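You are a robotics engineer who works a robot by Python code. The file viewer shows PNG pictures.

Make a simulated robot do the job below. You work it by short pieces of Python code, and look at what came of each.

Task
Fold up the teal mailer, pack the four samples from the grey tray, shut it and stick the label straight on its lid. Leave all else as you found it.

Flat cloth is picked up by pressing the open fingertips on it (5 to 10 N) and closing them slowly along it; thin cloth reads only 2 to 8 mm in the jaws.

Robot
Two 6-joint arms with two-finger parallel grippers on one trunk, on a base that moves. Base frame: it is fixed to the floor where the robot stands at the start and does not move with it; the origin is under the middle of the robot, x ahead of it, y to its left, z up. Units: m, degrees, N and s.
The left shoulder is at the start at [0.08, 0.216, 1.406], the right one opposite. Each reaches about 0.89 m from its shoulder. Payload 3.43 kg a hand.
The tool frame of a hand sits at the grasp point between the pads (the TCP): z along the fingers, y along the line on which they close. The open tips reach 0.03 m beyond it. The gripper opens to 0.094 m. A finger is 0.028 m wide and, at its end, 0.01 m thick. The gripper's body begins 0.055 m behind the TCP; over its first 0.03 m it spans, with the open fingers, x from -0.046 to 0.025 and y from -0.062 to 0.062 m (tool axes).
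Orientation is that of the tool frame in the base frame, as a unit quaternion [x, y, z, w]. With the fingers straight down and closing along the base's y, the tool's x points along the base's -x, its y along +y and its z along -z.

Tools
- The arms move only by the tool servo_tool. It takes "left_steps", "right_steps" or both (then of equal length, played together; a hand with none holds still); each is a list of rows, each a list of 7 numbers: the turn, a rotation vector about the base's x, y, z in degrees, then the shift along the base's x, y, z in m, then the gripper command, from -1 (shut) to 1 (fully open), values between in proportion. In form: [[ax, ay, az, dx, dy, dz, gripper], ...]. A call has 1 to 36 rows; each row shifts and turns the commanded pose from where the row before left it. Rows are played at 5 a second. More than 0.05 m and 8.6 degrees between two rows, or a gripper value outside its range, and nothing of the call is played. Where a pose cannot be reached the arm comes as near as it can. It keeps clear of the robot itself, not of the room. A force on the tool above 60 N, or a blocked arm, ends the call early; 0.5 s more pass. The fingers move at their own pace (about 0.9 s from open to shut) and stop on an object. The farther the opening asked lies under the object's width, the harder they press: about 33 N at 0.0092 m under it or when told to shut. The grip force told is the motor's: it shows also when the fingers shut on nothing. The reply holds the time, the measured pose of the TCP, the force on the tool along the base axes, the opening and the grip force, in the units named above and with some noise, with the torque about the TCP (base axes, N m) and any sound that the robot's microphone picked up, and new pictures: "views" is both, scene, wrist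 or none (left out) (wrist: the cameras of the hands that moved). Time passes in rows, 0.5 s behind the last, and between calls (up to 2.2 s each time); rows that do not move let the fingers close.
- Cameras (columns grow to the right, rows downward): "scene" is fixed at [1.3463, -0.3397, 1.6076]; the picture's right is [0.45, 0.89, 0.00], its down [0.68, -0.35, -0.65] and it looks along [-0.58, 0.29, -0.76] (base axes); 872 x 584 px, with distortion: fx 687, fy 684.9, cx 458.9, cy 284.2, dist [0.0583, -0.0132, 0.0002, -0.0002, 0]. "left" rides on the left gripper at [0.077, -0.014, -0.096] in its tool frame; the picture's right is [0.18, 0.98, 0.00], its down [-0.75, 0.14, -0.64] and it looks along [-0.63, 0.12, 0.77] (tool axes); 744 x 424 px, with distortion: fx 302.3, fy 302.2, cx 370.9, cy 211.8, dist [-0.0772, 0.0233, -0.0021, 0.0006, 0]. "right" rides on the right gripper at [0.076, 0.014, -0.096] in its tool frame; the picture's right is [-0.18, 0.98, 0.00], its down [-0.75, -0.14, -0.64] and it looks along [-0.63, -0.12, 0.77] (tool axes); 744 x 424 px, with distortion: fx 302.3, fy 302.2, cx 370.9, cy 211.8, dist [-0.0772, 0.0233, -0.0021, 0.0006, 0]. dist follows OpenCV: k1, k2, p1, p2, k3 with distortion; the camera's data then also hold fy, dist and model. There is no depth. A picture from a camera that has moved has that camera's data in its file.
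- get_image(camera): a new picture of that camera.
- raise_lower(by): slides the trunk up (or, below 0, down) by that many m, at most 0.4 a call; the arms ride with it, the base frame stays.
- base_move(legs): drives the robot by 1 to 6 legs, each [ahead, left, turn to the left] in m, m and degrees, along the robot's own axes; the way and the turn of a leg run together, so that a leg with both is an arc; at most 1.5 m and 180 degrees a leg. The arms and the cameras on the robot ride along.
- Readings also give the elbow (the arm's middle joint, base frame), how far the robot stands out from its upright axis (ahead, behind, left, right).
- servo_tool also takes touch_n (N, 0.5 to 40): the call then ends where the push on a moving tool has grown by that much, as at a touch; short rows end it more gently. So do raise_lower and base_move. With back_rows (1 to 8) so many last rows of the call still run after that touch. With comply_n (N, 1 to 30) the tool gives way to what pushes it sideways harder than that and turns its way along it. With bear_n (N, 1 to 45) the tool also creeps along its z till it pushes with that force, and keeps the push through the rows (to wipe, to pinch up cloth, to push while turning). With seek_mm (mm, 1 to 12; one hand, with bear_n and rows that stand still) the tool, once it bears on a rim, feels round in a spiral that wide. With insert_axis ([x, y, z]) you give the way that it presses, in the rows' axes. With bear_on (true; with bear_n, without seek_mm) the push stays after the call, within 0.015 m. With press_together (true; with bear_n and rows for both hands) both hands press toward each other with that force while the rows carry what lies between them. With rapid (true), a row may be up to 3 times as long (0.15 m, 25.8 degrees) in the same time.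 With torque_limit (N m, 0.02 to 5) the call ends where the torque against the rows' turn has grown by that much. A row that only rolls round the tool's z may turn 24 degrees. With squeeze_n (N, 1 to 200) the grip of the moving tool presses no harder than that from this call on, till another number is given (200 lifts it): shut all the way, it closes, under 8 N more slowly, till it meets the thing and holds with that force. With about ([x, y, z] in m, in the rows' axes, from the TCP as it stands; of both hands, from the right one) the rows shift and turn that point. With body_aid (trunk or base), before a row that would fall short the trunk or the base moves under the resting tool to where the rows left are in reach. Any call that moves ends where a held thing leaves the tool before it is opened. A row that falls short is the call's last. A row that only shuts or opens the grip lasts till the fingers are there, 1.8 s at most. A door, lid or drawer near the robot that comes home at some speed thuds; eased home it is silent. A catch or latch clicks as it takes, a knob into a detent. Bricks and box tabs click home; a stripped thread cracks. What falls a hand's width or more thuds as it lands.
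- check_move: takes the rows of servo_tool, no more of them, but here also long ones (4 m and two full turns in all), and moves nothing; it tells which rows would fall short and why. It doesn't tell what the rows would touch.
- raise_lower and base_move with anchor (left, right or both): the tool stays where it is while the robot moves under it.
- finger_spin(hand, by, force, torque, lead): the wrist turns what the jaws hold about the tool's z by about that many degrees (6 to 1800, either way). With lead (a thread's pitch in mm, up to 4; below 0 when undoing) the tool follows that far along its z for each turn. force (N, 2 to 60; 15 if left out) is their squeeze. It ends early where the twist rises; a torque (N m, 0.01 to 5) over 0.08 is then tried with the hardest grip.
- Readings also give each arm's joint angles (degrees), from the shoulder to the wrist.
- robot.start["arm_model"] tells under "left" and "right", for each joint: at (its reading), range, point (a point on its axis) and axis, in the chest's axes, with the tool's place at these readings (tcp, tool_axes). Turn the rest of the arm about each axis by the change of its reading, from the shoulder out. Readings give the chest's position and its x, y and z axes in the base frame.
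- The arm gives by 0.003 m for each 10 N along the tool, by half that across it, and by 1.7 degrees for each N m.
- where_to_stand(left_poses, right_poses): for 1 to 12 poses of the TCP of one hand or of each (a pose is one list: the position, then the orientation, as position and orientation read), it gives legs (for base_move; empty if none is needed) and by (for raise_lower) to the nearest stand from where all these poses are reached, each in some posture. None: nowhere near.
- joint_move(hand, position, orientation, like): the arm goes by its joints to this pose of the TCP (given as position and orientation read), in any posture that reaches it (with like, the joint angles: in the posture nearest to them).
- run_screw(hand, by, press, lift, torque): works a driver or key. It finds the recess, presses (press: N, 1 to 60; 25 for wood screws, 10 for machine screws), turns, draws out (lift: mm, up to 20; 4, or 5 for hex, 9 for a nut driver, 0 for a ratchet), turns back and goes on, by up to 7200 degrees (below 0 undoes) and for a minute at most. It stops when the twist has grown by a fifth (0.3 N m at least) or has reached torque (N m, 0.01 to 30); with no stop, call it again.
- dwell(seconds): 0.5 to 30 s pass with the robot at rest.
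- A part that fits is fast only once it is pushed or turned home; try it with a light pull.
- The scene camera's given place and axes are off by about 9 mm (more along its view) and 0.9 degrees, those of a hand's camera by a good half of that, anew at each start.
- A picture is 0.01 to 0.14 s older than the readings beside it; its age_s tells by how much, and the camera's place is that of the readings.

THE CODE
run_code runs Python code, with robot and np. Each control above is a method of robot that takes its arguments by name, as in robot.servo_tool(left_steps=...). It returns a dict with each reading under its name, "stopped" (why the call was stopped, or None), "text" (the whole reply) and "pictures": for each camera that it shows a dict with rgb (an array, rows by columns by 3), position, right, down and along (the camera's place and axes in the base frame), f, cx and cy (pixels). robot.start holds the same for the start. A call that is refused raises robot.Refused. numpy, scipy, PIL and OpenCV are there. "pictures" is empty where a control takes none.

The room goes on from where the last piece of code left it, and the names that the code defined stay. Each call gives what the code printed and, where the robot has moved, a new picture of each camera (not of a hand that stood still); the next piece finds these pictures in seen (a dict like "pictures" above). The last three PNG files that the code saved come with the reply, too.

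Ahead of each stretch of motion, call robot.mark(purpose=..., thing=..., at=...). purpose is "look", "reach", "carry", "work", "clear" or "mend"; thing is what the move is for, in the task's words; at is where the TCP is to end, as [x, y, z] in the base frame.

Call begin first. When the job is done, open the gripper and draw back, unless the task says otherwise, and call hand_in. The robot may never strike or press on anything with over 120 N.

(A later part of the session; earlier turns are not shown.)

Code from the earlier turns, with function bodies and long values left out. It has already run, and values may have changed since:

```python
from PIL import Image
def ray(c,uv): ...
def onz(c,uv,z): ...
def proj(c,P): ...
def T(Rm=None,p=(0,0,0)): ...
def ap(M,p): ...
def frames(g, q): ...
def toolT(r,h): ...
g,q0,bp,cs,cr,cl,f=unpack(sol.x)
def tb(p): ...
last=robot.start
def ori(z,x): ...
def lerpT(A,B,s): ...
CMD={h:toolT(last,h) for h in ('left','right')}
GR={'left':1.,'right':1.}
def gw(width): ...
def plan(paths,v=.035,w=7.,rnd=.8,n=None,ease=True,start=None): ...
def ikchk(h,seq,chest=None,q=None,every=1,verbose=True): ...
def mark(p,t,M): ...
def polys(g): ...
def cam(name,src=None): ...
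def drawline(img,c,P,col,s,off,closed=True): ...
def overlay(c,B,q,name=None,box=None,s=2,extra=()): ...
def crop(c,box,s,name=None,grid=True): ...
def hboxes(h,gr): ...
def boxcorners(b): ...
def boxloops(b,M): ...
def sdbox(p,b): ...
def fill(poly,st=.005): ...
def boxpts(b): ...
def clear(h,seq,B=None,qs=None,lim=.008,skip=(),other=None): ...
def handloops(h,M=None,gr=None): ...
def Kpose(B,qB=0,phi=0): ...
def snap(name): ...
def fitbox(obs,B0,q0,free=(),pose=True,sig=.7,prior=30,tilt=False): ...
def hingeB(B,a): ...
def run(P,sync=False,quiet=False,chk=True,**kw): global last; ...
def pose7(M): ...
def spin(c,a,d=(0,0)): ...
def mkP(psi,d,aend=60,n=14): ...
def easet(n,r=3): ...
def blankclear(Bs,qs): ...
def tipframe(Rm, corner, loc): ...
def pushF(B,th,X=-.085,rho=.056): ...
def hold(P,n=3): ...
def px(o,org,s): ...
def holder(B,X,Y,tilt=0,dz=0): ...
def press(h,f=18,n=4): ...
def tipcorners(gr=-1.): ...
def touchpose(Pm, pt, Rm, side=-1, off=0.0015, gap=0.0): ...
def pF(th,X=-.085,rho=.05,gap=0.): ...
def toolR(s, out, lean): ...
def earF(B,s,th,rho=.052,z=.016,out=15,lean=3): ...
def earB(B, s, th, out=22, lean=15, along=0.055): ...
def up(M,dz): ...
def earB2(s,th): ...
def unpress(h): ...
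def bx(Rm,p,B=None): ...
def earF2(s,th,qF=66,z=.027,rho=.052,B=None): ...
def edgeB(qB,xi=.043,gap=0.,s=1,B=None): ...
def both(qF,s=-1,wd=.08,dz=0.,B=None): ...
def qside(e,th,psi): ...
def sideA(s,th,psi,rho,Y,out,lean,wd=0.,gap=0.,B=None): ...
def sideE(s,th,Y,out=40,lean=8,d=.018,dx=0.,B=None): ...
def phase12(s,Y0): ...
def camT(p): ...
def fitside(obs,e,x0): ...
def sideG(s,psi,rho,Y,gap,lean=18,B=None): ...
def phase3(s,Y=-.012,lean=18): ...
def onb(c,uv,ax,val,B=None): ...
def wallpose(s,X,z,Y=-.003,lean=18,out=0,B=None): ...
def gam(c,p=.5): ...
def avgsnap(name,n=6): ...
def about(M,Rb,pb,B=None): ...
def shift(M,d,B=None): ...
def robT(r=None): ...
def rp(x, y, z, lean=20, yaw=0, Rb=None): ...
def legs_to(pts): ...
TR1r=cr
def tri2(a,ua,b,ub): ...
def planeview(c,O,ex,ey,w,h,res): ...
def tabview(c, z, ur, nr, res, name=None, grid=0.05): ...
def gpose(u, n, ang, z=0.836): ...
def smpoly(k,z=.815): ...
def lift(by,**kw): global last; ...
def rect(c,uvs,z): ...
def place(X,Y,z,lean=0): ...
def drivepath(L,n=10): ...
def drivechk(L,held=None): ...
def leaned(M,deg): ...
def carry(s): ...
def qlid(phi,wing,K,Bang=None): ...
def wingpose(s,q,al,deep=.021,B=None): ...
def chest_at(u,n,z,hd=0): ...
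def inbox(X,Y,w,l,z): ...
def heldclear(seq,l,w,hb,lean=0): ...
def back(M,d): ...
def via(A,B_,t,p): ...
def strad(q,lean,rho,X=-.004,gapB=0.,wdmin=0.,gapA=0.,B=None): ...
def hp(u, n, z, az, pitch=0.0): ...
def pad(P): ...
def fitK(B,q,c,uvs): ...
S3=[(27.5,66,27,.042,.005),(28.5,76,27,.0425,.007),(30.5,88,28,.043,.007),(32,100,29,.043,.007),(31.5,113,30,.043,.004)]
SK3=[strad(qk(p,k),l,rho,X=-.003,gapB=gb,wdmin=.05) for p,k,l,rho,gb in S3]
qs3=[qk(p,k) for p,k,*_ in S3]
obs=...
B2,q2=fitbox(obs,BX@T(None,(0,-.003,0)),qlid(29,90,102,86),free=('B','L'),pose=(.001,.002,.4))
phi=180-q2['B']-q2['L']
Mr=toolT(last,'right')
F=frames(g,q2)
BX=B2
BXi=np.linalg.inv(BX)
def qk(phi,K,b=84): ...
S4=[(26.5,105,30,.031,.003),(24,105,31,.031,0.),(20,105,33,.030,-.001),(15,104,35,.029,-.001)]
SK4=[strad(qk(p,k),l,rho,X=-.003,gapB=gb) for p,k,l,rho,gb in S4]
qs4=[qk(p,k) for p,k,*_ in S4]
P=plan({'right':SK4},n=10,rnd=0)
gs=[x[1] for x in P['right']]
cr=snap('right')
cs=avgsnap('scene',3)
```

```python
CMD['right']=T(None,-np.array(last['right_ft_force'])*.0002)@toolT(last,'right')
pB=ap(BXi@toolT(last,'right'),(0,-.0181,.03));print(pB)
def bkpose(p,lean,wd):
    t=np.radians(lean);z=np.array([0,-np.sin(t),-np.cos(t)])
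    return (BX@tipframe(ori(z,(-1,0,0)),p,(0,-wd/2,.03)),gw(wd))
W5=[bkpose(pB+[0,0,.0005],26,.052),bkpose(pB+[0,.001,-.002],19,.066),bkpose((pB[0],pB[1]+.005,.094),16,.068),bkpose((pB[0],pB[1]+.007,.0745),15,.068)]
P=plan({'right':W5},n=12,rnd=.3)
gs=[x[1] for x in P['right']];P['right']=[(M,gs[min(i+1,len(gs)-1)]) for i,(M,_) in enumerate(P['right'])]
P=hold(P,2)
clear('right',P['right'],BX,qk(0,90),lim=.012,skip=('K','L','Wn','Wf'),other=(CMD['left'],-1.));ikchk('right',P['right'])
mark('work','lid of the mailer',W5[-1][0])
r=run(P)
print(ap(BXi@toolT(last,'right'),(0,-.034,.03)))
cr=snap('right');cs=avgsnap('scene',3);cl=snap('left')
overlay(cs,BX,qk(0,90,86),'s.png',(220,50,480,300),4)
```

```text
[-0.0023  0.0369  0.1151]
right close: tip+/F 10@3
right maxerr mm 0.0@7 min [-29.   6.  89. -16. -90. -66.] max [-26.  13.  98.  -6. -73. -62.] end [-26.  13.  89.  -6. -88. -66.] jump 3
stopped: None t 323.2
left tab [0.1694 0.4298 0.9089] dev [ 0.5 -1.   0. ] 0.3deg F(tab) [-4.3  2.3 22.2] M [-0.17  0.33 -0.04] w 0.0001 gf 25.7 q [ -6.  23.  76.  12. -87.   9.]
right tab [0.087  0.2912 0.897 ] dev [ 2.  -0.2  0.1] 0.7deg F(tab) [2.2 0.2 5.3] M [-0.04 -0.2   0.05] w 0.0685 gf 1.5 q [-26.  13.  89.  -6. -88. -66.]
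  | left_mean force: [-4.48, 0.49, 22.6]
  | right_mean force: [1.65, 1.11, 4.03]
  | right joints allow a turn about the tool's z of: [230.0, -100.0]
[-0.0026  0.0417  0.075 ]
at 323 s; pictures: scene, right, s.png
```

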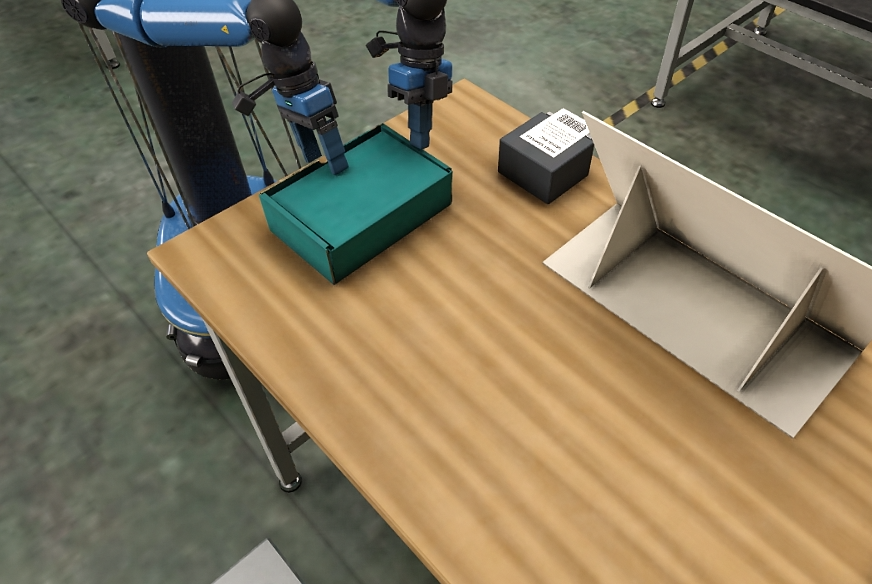

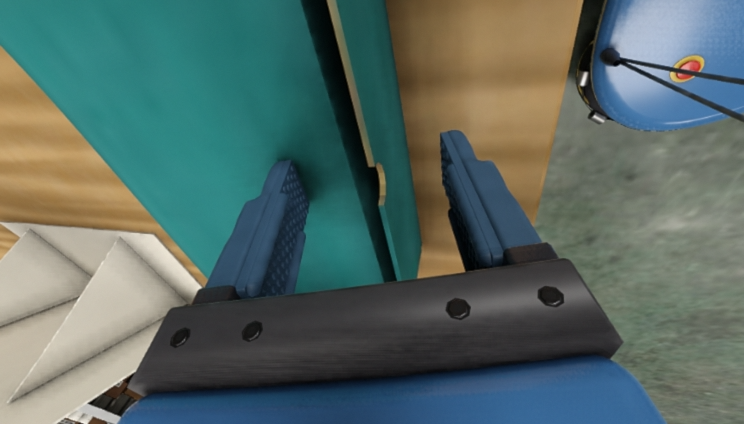

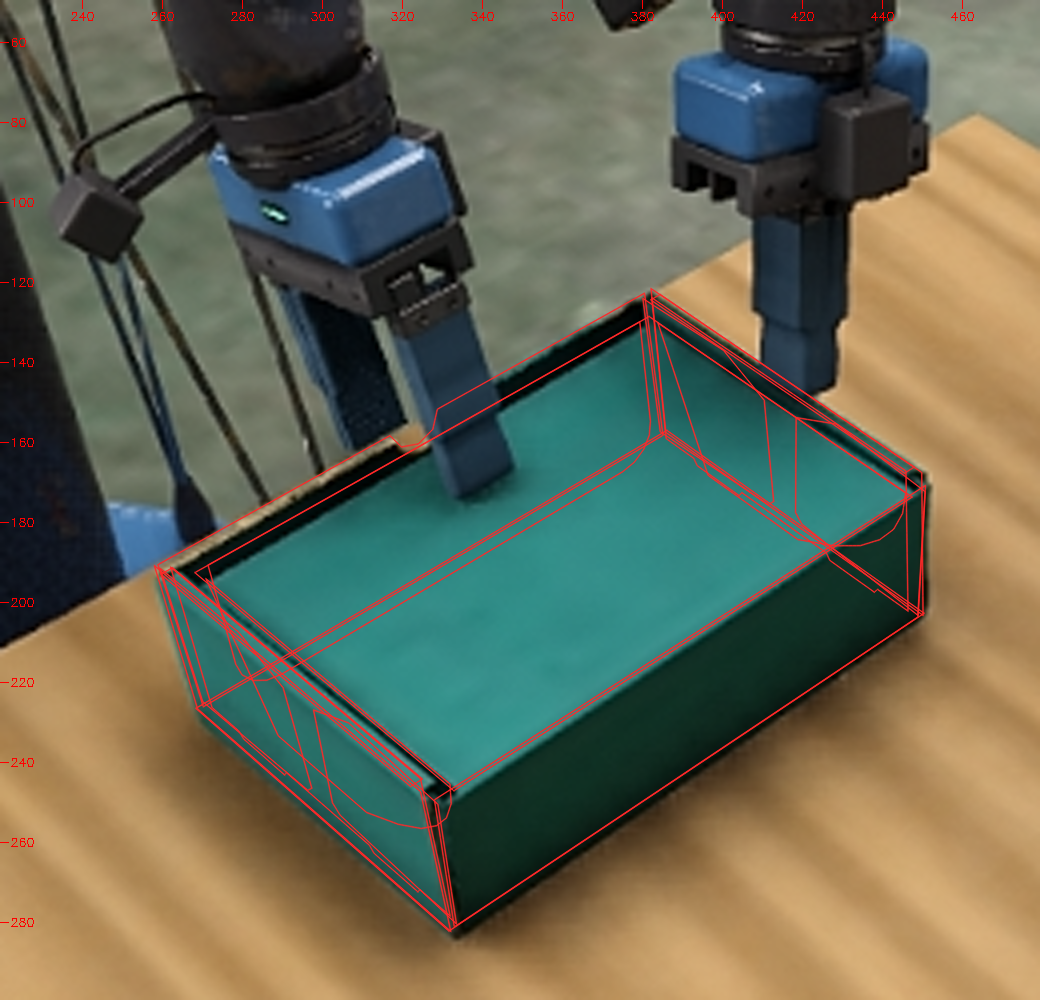

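```python
import inspect
S0=avgsnap('scene',8);Image.fromarray(S0['rgb']).resize((1744,1168),Image.LANCZOS).save('/tmp/s.png')
cl=snap('left');cr=snap('right')
Image.fromarray(np.vstack([cl['rgb'],cr['rgb']])).resize((1116,1272),Image.LANCZOS).save('/tmp/w.png')
Image.fromarray(TR1r['rgb']).resize((1488,848),Image.LANCZOS).save('/tmp/t.png')
```

```text
at 323 s; pictures: s.png, w.png, t.png
```

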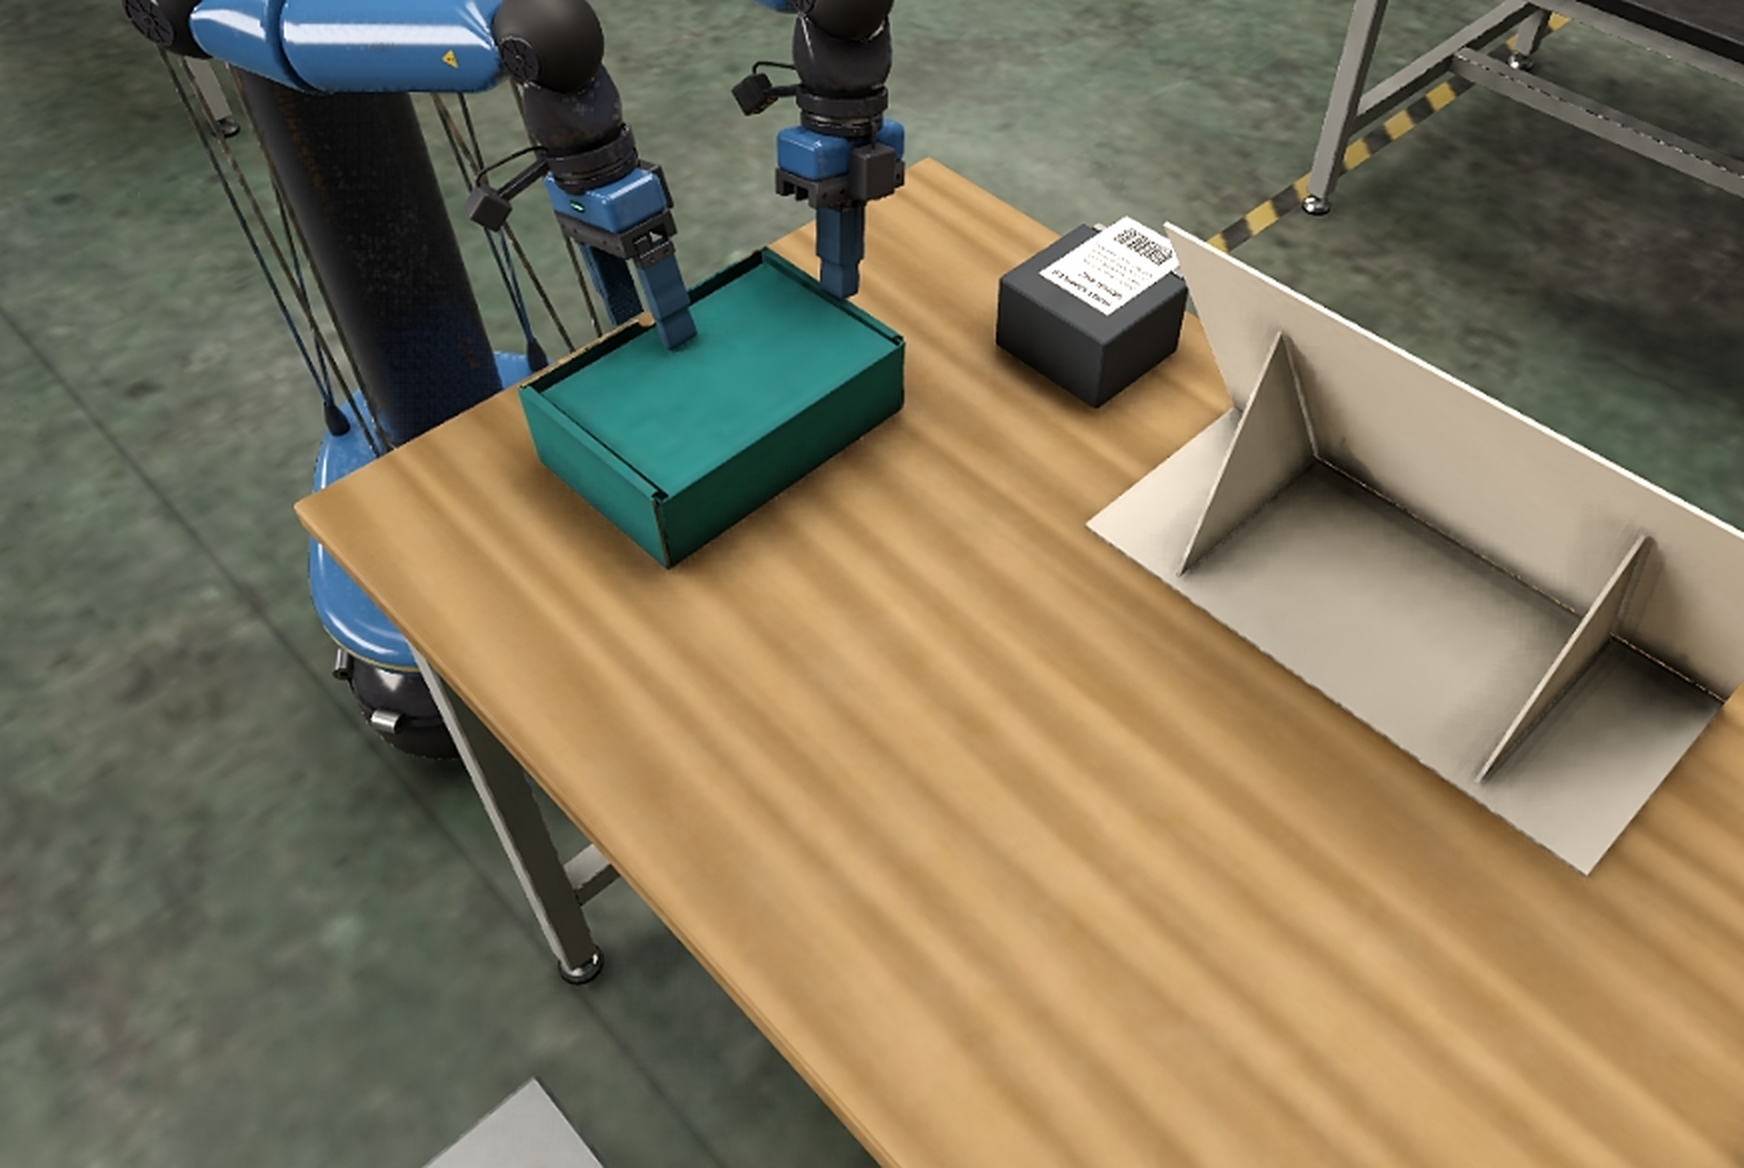

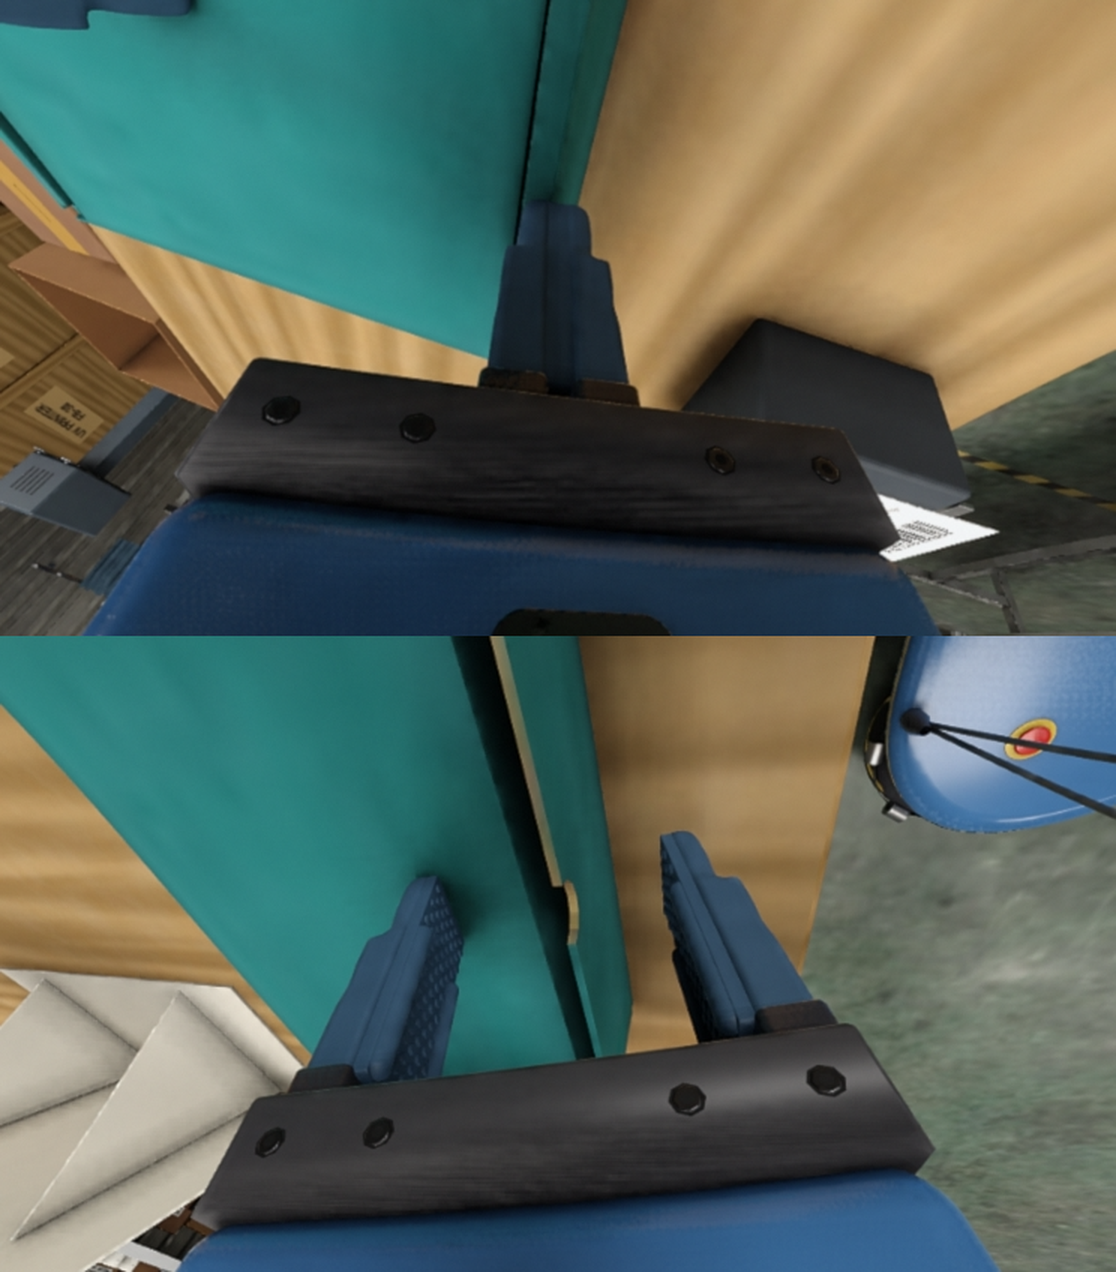

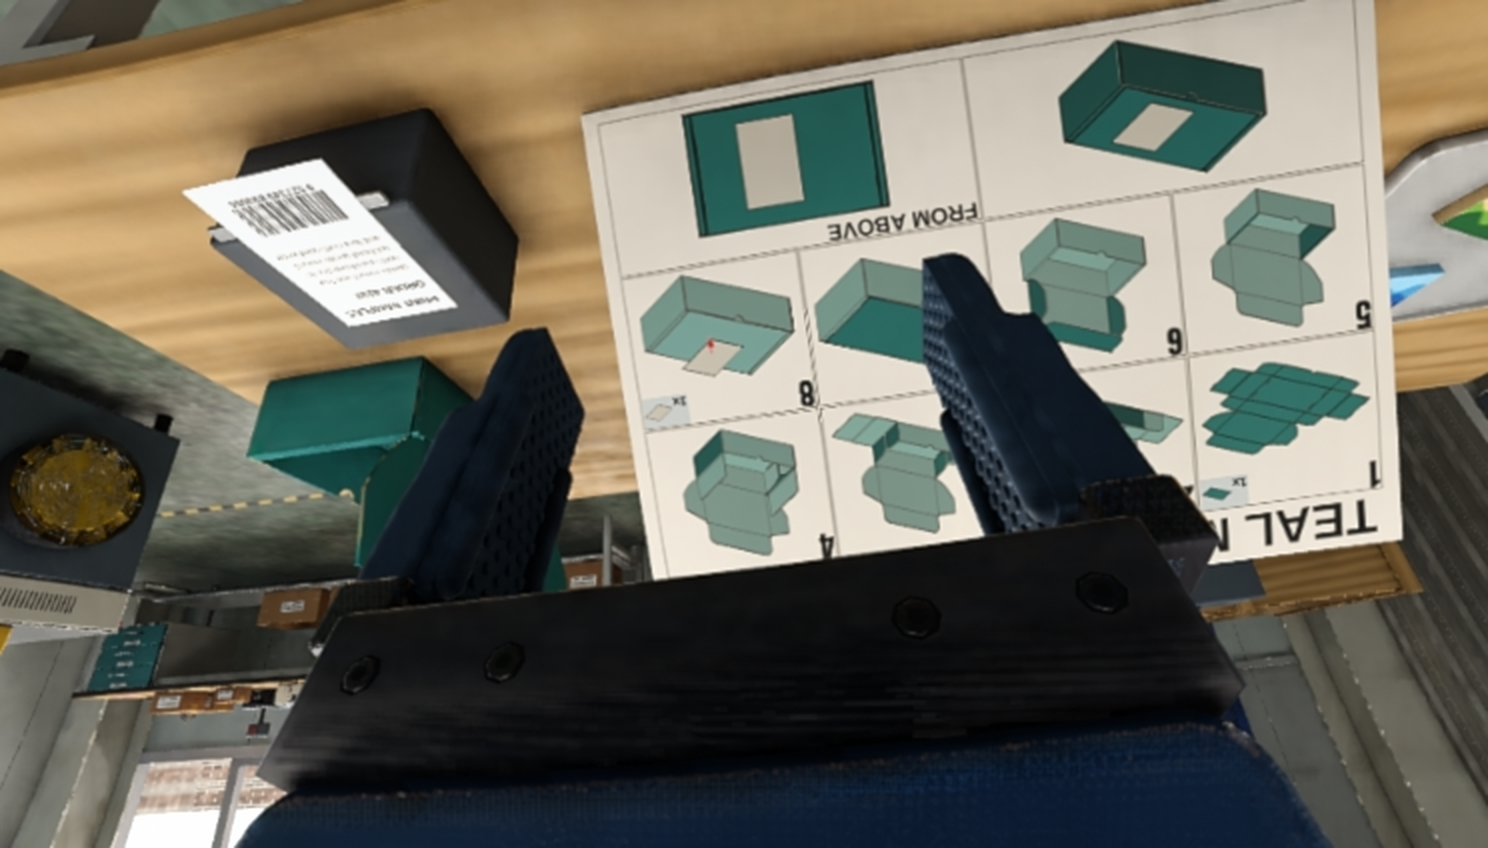

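```python
qc=qlid(-1,90,90,84)
print(qc, g)
a=crop(gam(S0,.7) if False else S0,(245,110,470,300),6,'/tmp/_.png');Image.fromarray(a).save('a.png')
overlay(S0,BX,qc,'b.png',(245,110,470,300),6)
```

```text
{'F': 88.0, 'B': 84, 'Fn': 90, 'Ff': 90, 'Bn': 90, 'Bf': 90, 'Sn': 90, 'Sf': 90, 'Tn': 90, 'Tf': 90, 'In': 90, 'If': 90, 'L': 97, 'Wn': 90, 'Wf': 90, 'K': 90} {'a': np.float64(0.12576743510037983), 'b': np.float64(0.08300090619418561), 'hF': np.float64(0.076), 'hB': np.float64(0.07574230895867681), 'ae': np.float64(0.12277305908854562), 'le': np.float64(0.07629827505121665), 'e0': np.float64(0.002), 'e1': 0.0733, 'ec': np.float64(0.05225216642875906), 'e2': 0.0603, 'e3': np.float64(0.005948436442357915), 'ws': np.float64(0.08307383411607097), 'hS': np.float64(0.07820182627147021), 't': 0.0053, 'wi': 0.078, 'hI': 0.0766, 'xs': np.float64(0.11902310162004237), 'ys': np.float64(0.04328647758327756), 'aL': np.float64(0.11468522231780733), 'dL': np.float64(0.16087943333433288), 'dW': np.float64(0.06821525884906508), 'w1': np.float64(0.07095522545670804), 'w2': np.float64(0.12917658324208775), 'w3': np.float64(0.15428219566866364), 'aT': np.float64(0.10896388200455016), 'dT': np.float64(0.07146965647166457)}
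at 323 s; pictures: a.png, b.png
```

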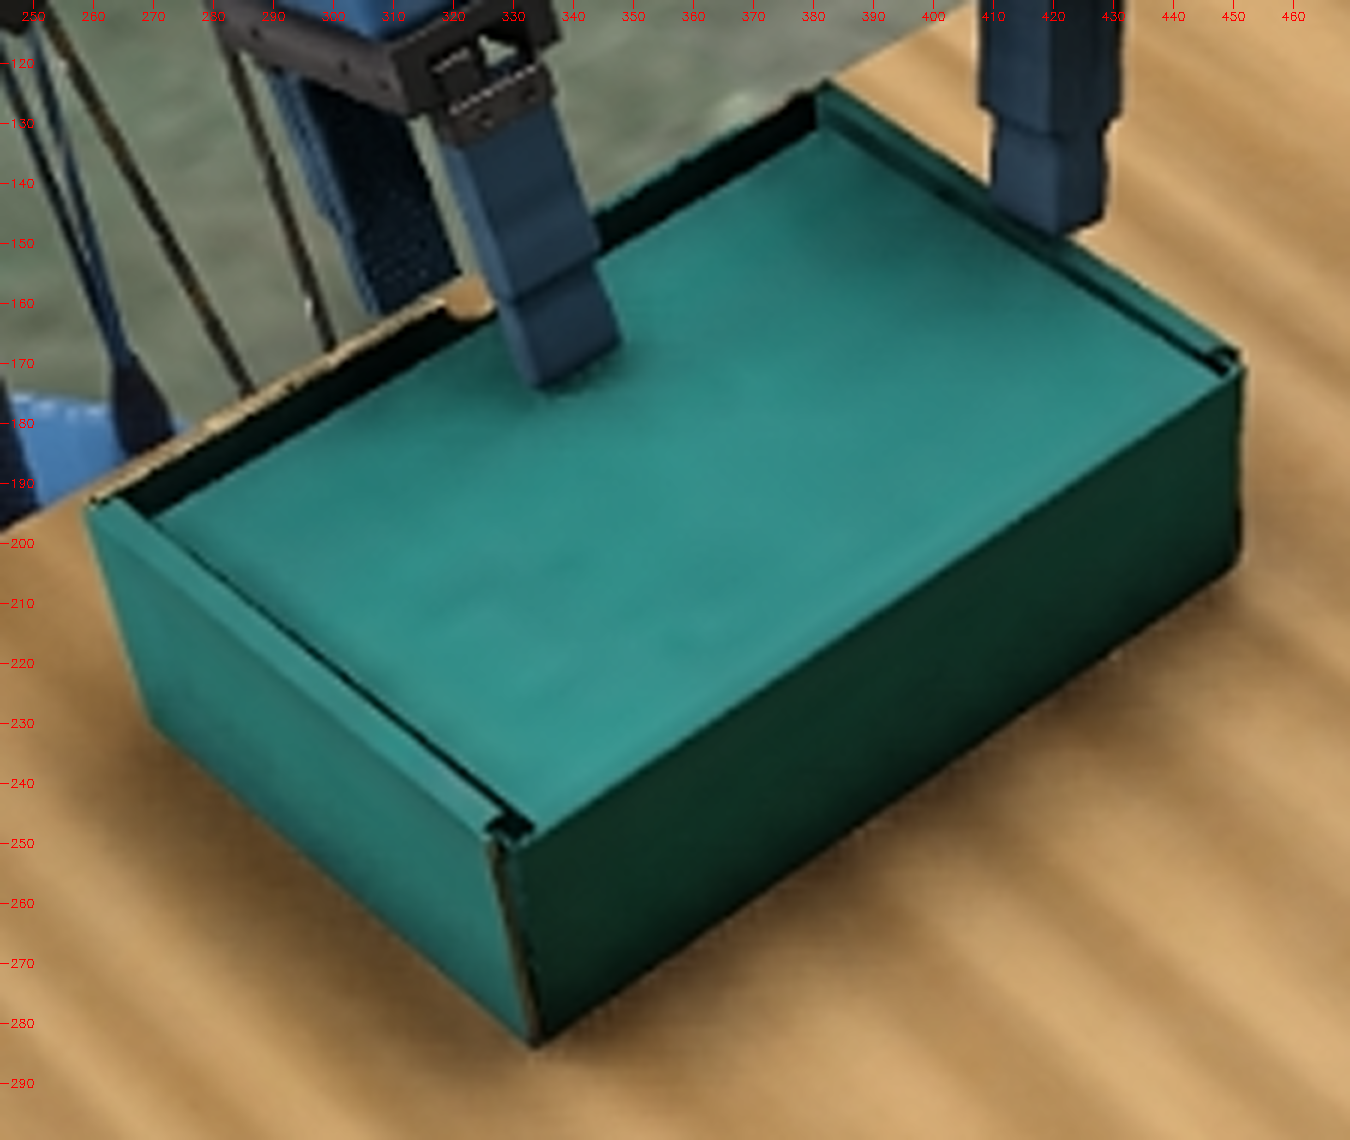

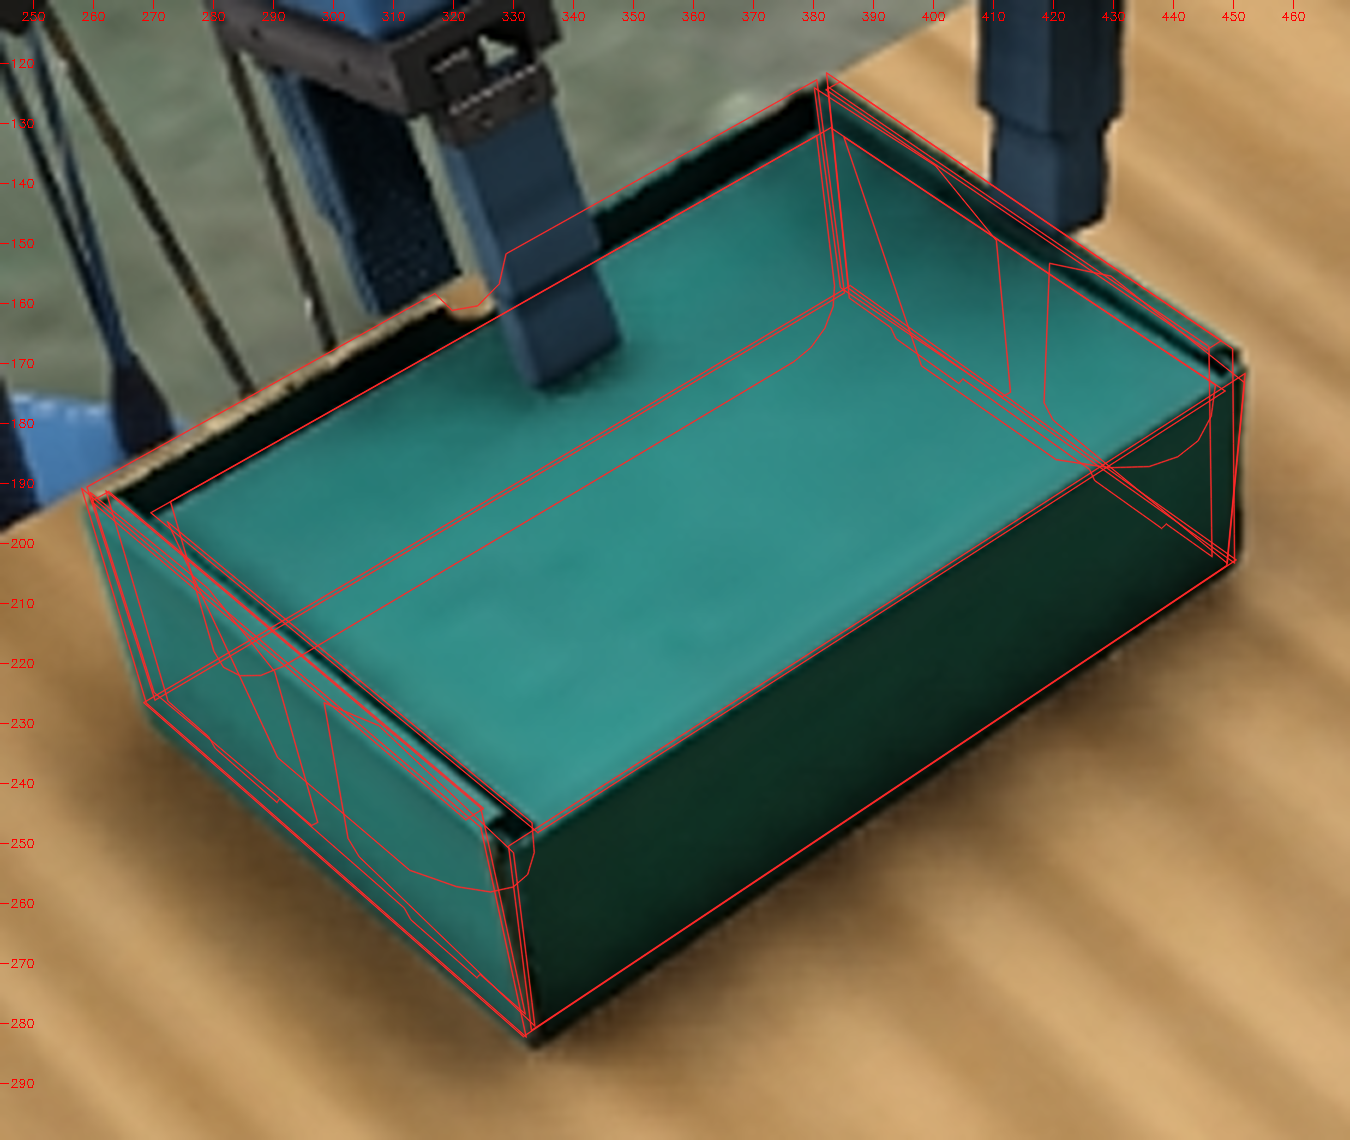

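```python
M0=toolT(last,'right');Mb=np.linalg.inv(BX)@M0
s=-np.sign(Mb[1,1])  # rear finger's side
w0=last['right_gripper_width'];w1=.034
p0=ap(Mb,(0,s*w0/2,.03));print('rear tip',p0,'front tip',ap(Mb,(0,-s*w0/2,.03)))
CMD['right']=M0
M1=M0@T(None,(0,s*(w0-w1)/2,0));M1=shift(M1,(0,.010,0))
Mb1=np.linalg.inv(BX)@M1;print('end',ap(Mb1,(0,s*w1/2,.03)),ap(Mb1,(0,-s*w1/2,.03)))
n=5
seq=[(M0,GR['right'])]*2
for i in range(1,n+2):
    seq.append((lerpT(M0,M1,max(0,i-1)/n),gw(w0+(w1-w0)*min(i,n)/n)))
seq+=[seq[-1]]*2
mark('work','teal mailer lid',M1)
r=run({'right':seq},bear_n=7,sync=True)
Mb=np.linalg.inv(BX)@toolT(last,'right');w=last['right_gripper_width'];print(ap(Mb,(0,s*w/2,.03)),ap(Mb,(0,-s*w/2,.03)))
S1=avgsnap('scene',8);overlay(S1,BX,qc,'b.png',(245,110,470,300),6)
```

```text
rear tip [-0.0026  0.0415  0.0751] front tip [-0.0023  0.1074  0.0567]
end [-0.0026  0.0515  0.0751] [-0.0024  0.0842  0.066 ]
stopped: None t 325.6
left tab [0.1694 0.4298 0.9089] dev [ 0.5 -1.   0. ] 0.3deg F(tab) [-2.9  2.  20.8] M [-0.22  0.25 -0.05] w 0.0001 gf 26.3 q [ -6.  23.  76.  12. -87.   9.]
right tab [0.0925 0.2911 0.9012] dev [-1.1 -0.1 -0.4] 0.4deg F(tab) [-0.4  1.3  6.5] M [ 0.02 -0.14  0.01] w 0.0346 gf 0.3 q [-26.  14.  88.  -6. -88. -66.]
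  | left_mean force: [-2.73, 0.65, 21.87]
  | right_mean force: [-0.41, 0.62, 7.19]
  | right joints allow a turn about the tool's z of: [230.0, -100.0]
[-0.0026  0.0524  0.0746] [-0.0024  0.0858  0.0655]
at 326 s; pictures: scene, right, b.png
```

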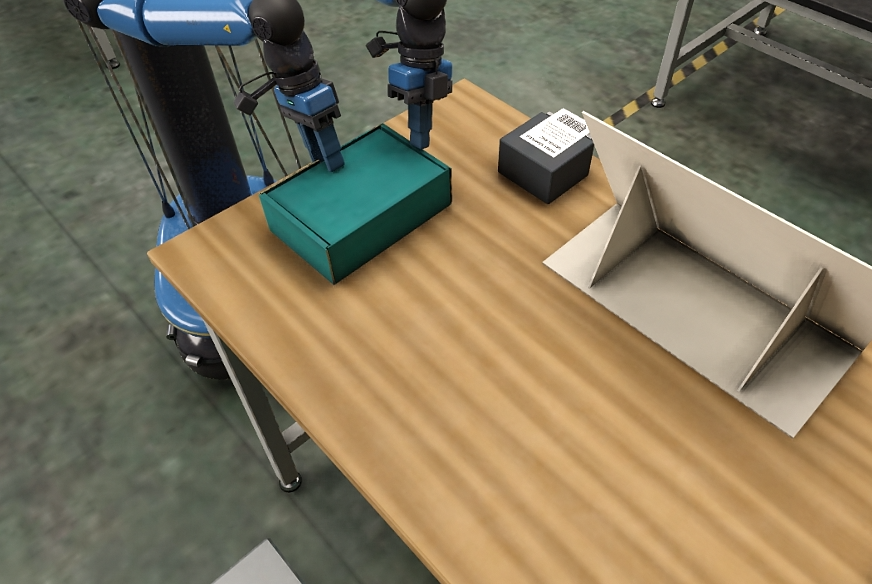

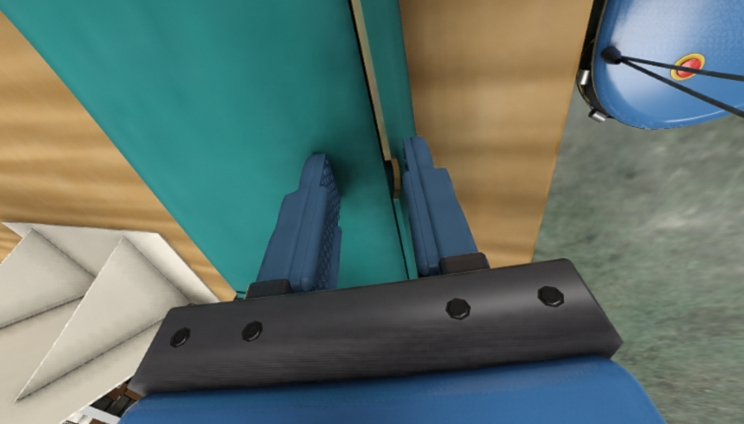

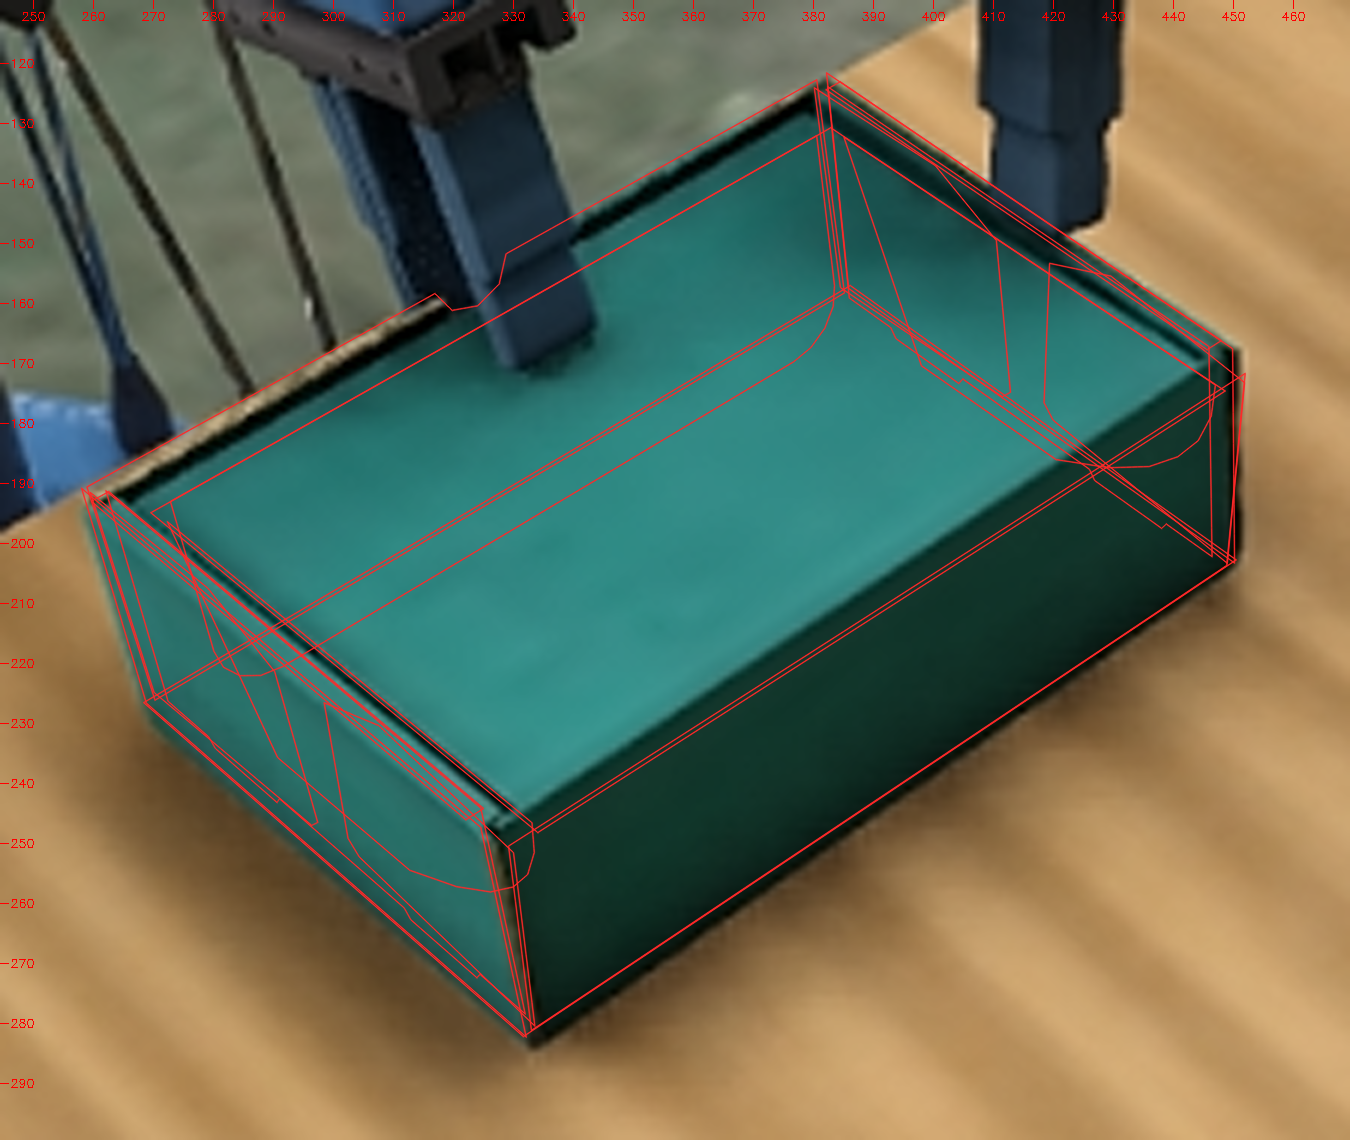

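```python
SL=avgsnap('scene',12)
Image.fromarray(crop(SL,(490,95,610,210),9,'/tmp/_.png')).save('a.png')
Image.fromarray(crop(dict(TR1r,rgb=gam(TR1r,.7)),(80,45,270,185),7,'/tmp/_.png')).save('b.png')
print(tb(TR1r['position']), tb(SL['position']))
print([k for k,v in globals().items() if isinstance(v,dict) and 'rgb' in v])
```

```text
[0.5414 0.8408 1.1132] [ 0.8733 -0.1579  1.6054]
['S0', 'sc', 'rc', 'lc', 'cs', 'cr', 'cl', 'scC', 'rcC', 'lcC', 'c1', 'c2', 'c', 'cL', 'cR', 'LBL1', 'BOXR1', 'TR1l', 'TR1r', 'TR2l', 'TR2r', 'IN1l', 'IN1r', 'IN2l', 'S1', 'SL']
at 326 s; pictures: a.png, b.png
```

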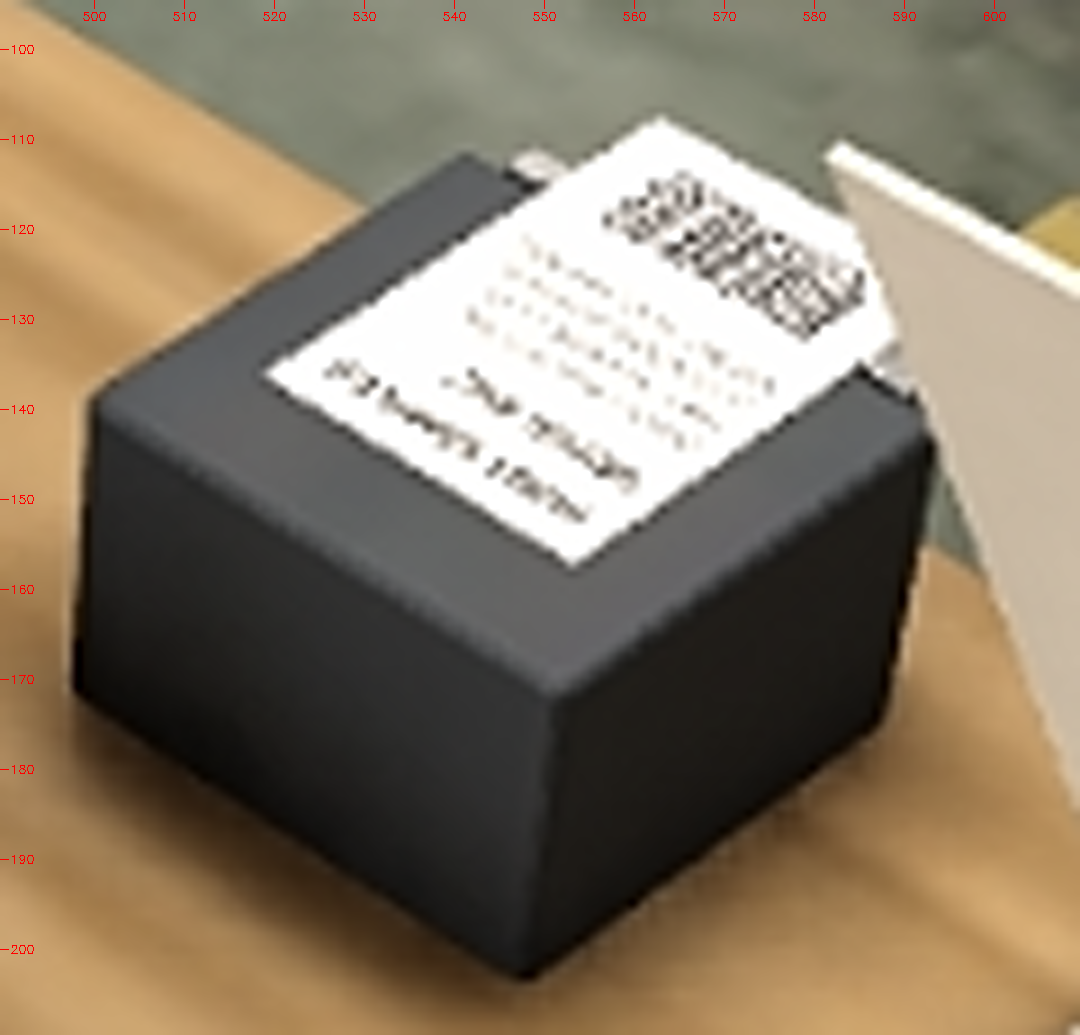

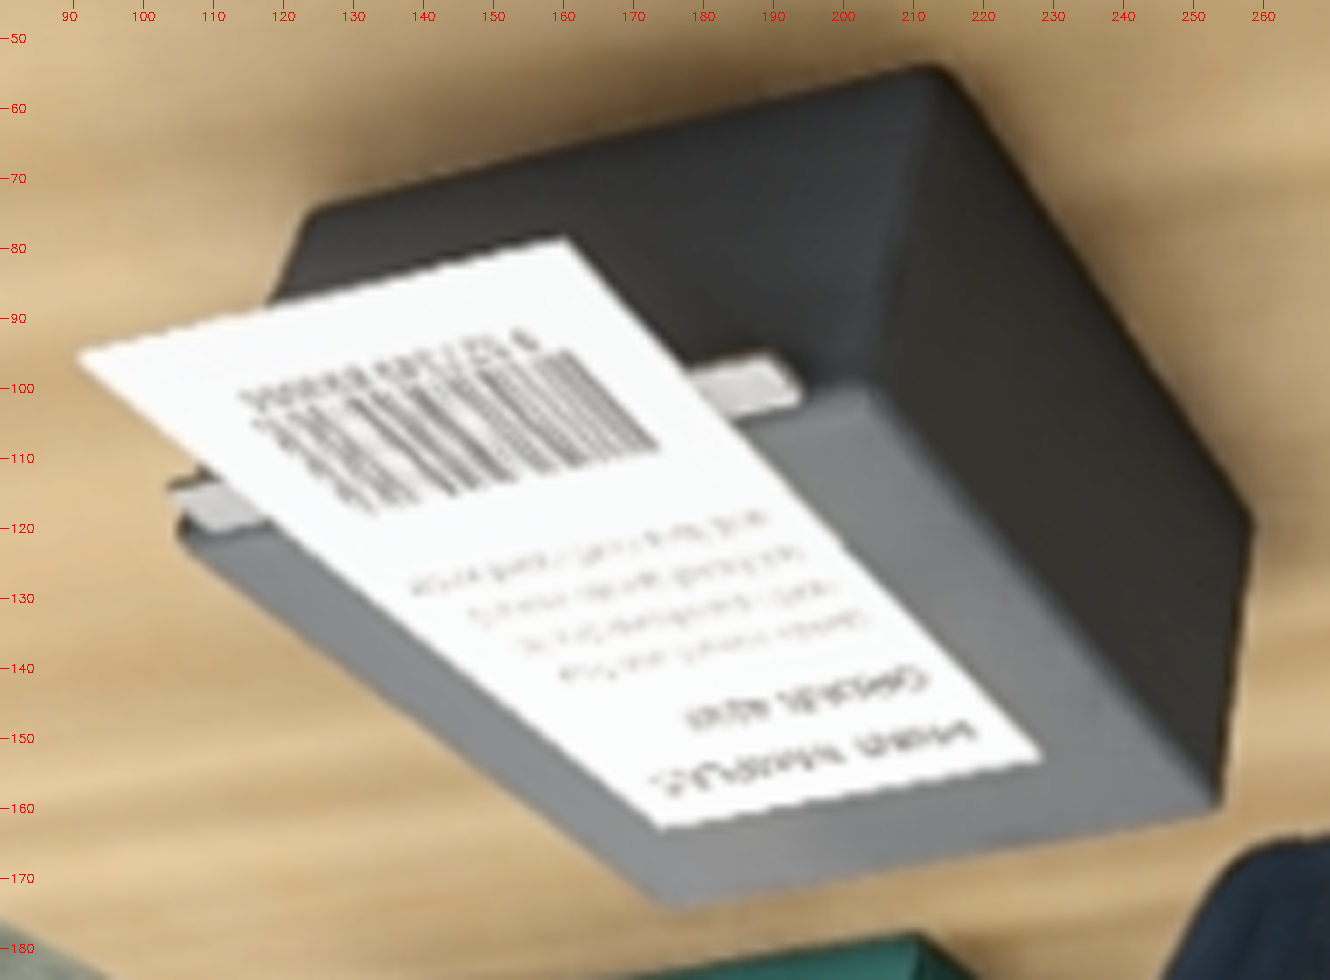

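```python
def tri(obs):
    A=np.zeros((3,3));b=np.zeros(3)
    for c,uv in obs:
        o,v=ray(c,uv);v=v/np.linalg.norm(v);P=np.eye(3)-np.outer(v,v);A+=P;b+=P@o
    p=np.linalg.solve(A,b);return p,[np.round(proj(c,p)[0]-uv,1) for c,uv in obs]
oS=dict(A=(518.7,136.06),B=(553.4,157.5),D=(562.8,107.4));oT=dict(A=(174.1,163.2),B=(228.9,152.9),C=(160.2,78.2),D=(90.2,95.4))
for k in 'ABD':
    p,e=tri([(SL,oS[k]),(TR1r,oT[k])]);print(k,tb(p),e)
for z in (.8745,.8755,.8765):
    rect(TR1r,[oT[k] for k in 'ABCD'],z); print([tb(onz(SL,oS[k],z))[:2] for k in 'ABD'])
print('bar',[tb(onz(TR1r,uv,.8755)) for uv in [(103.4,114.1),(190.6,95.1),(194.4,101.5),(108.8,121.2)]])
print(tb(onz(cl,(997/1.5-.5,532/1.5-.5),.8755)), tri([(SL,oS['D']),(TR1r,oT['D']),(cl,(997/1.5-.5,532/1.5-.5))]))
am=robot.start['arm_model']['left'];print(am)
```

```text
A [0.2685 0.5634 0.8761] [array([0. , 0.1]), array([-0.1,  0.1])]
B [0.3454 0.5642 0.8756] [array([0.1, 0.2]), array([-0.2,  0.2])]
D [0.2672 0.678  0.8754] [array([0.1, 0.3]), array([-0.6,  0.4])]
centre [0.3059 0.6206] sides 0.0777 0.1163 ang 1.3 90.1
[array([0.2669, 0.5652]), array([0.3442, 0.5655]), array([0.2657, 0.6796])]
centre [0.3069 0.6215] sides 0.0774 0.1158 ang 1.3 90.1
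[array([0.2677, 0.5642]), array([0.3449, 0.5645]), array([0.2665, 0.6785])]
centre [0.3079 0.6224] sides 0.0771 0.1153 ang 1.3 90.1
[array([0.2685, 0.5632]), array([0.3457, 0.5635]), array([0.2674, 0.6773])]
bar [array([0.2588, 0.6554, 0.8755]), array([0.3591, 0.6565, 0.8755]), array([0.3575, 0.6484, 0.8755]), array([0.2551, 0.6456, 0.8755])]
[0.2669 0.6775 0.8755] (array([0.5319, 0.2773, 0.8753]), [array([0.1, 0.4]), array([-0.6,  0.3]), array([0.1, 0.1])])
{'at': [-7.04, 9.75, 0.0, 105.26, 0.0, -115.01, 7.04], 'range': [[-107.0, 107.0], [-66.0, 124.0], [0.0, 0.0], [2.0, 147.0], [-164.0, 164.0], [-115.0, 115.0], [-172.0, 172.0]], 'point': [[0.0797, 0.2157, 0.1021], [0.0797, 0.2157, 0.0002], [0.098, 0.2134, -0.1069], [0.1769, 0.2037, -0.3507], [0.2838, 0.1905, -0.3413], [0.478, 0.1665, -0.2499], [0.478, 0.1665, -0.3199]], 'axis': [[-0.0002, 0.0, 1.0], [-0.1226, -0.9925, 0.0], [0.0, 0.0, 0.0], [-0.1226, -0.9925, 0.0], [-0.8993, 0.1111, -0.4229], [-0.1226, -0.9925, 0.0], [-0.0002, 0.0, 1.0]], 'slides': [False, False, False, False, False, False, False], 'tcp': [0.4781, 0.1665, -0.4549], 'tool_axes': [[-1.0, 0.0001, -0.0002], [0.0001, 1.0, 0.0], [0.0002, 0.0, -1.0]]}
at 326 s; pictures: none, as the robot has not moved
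```

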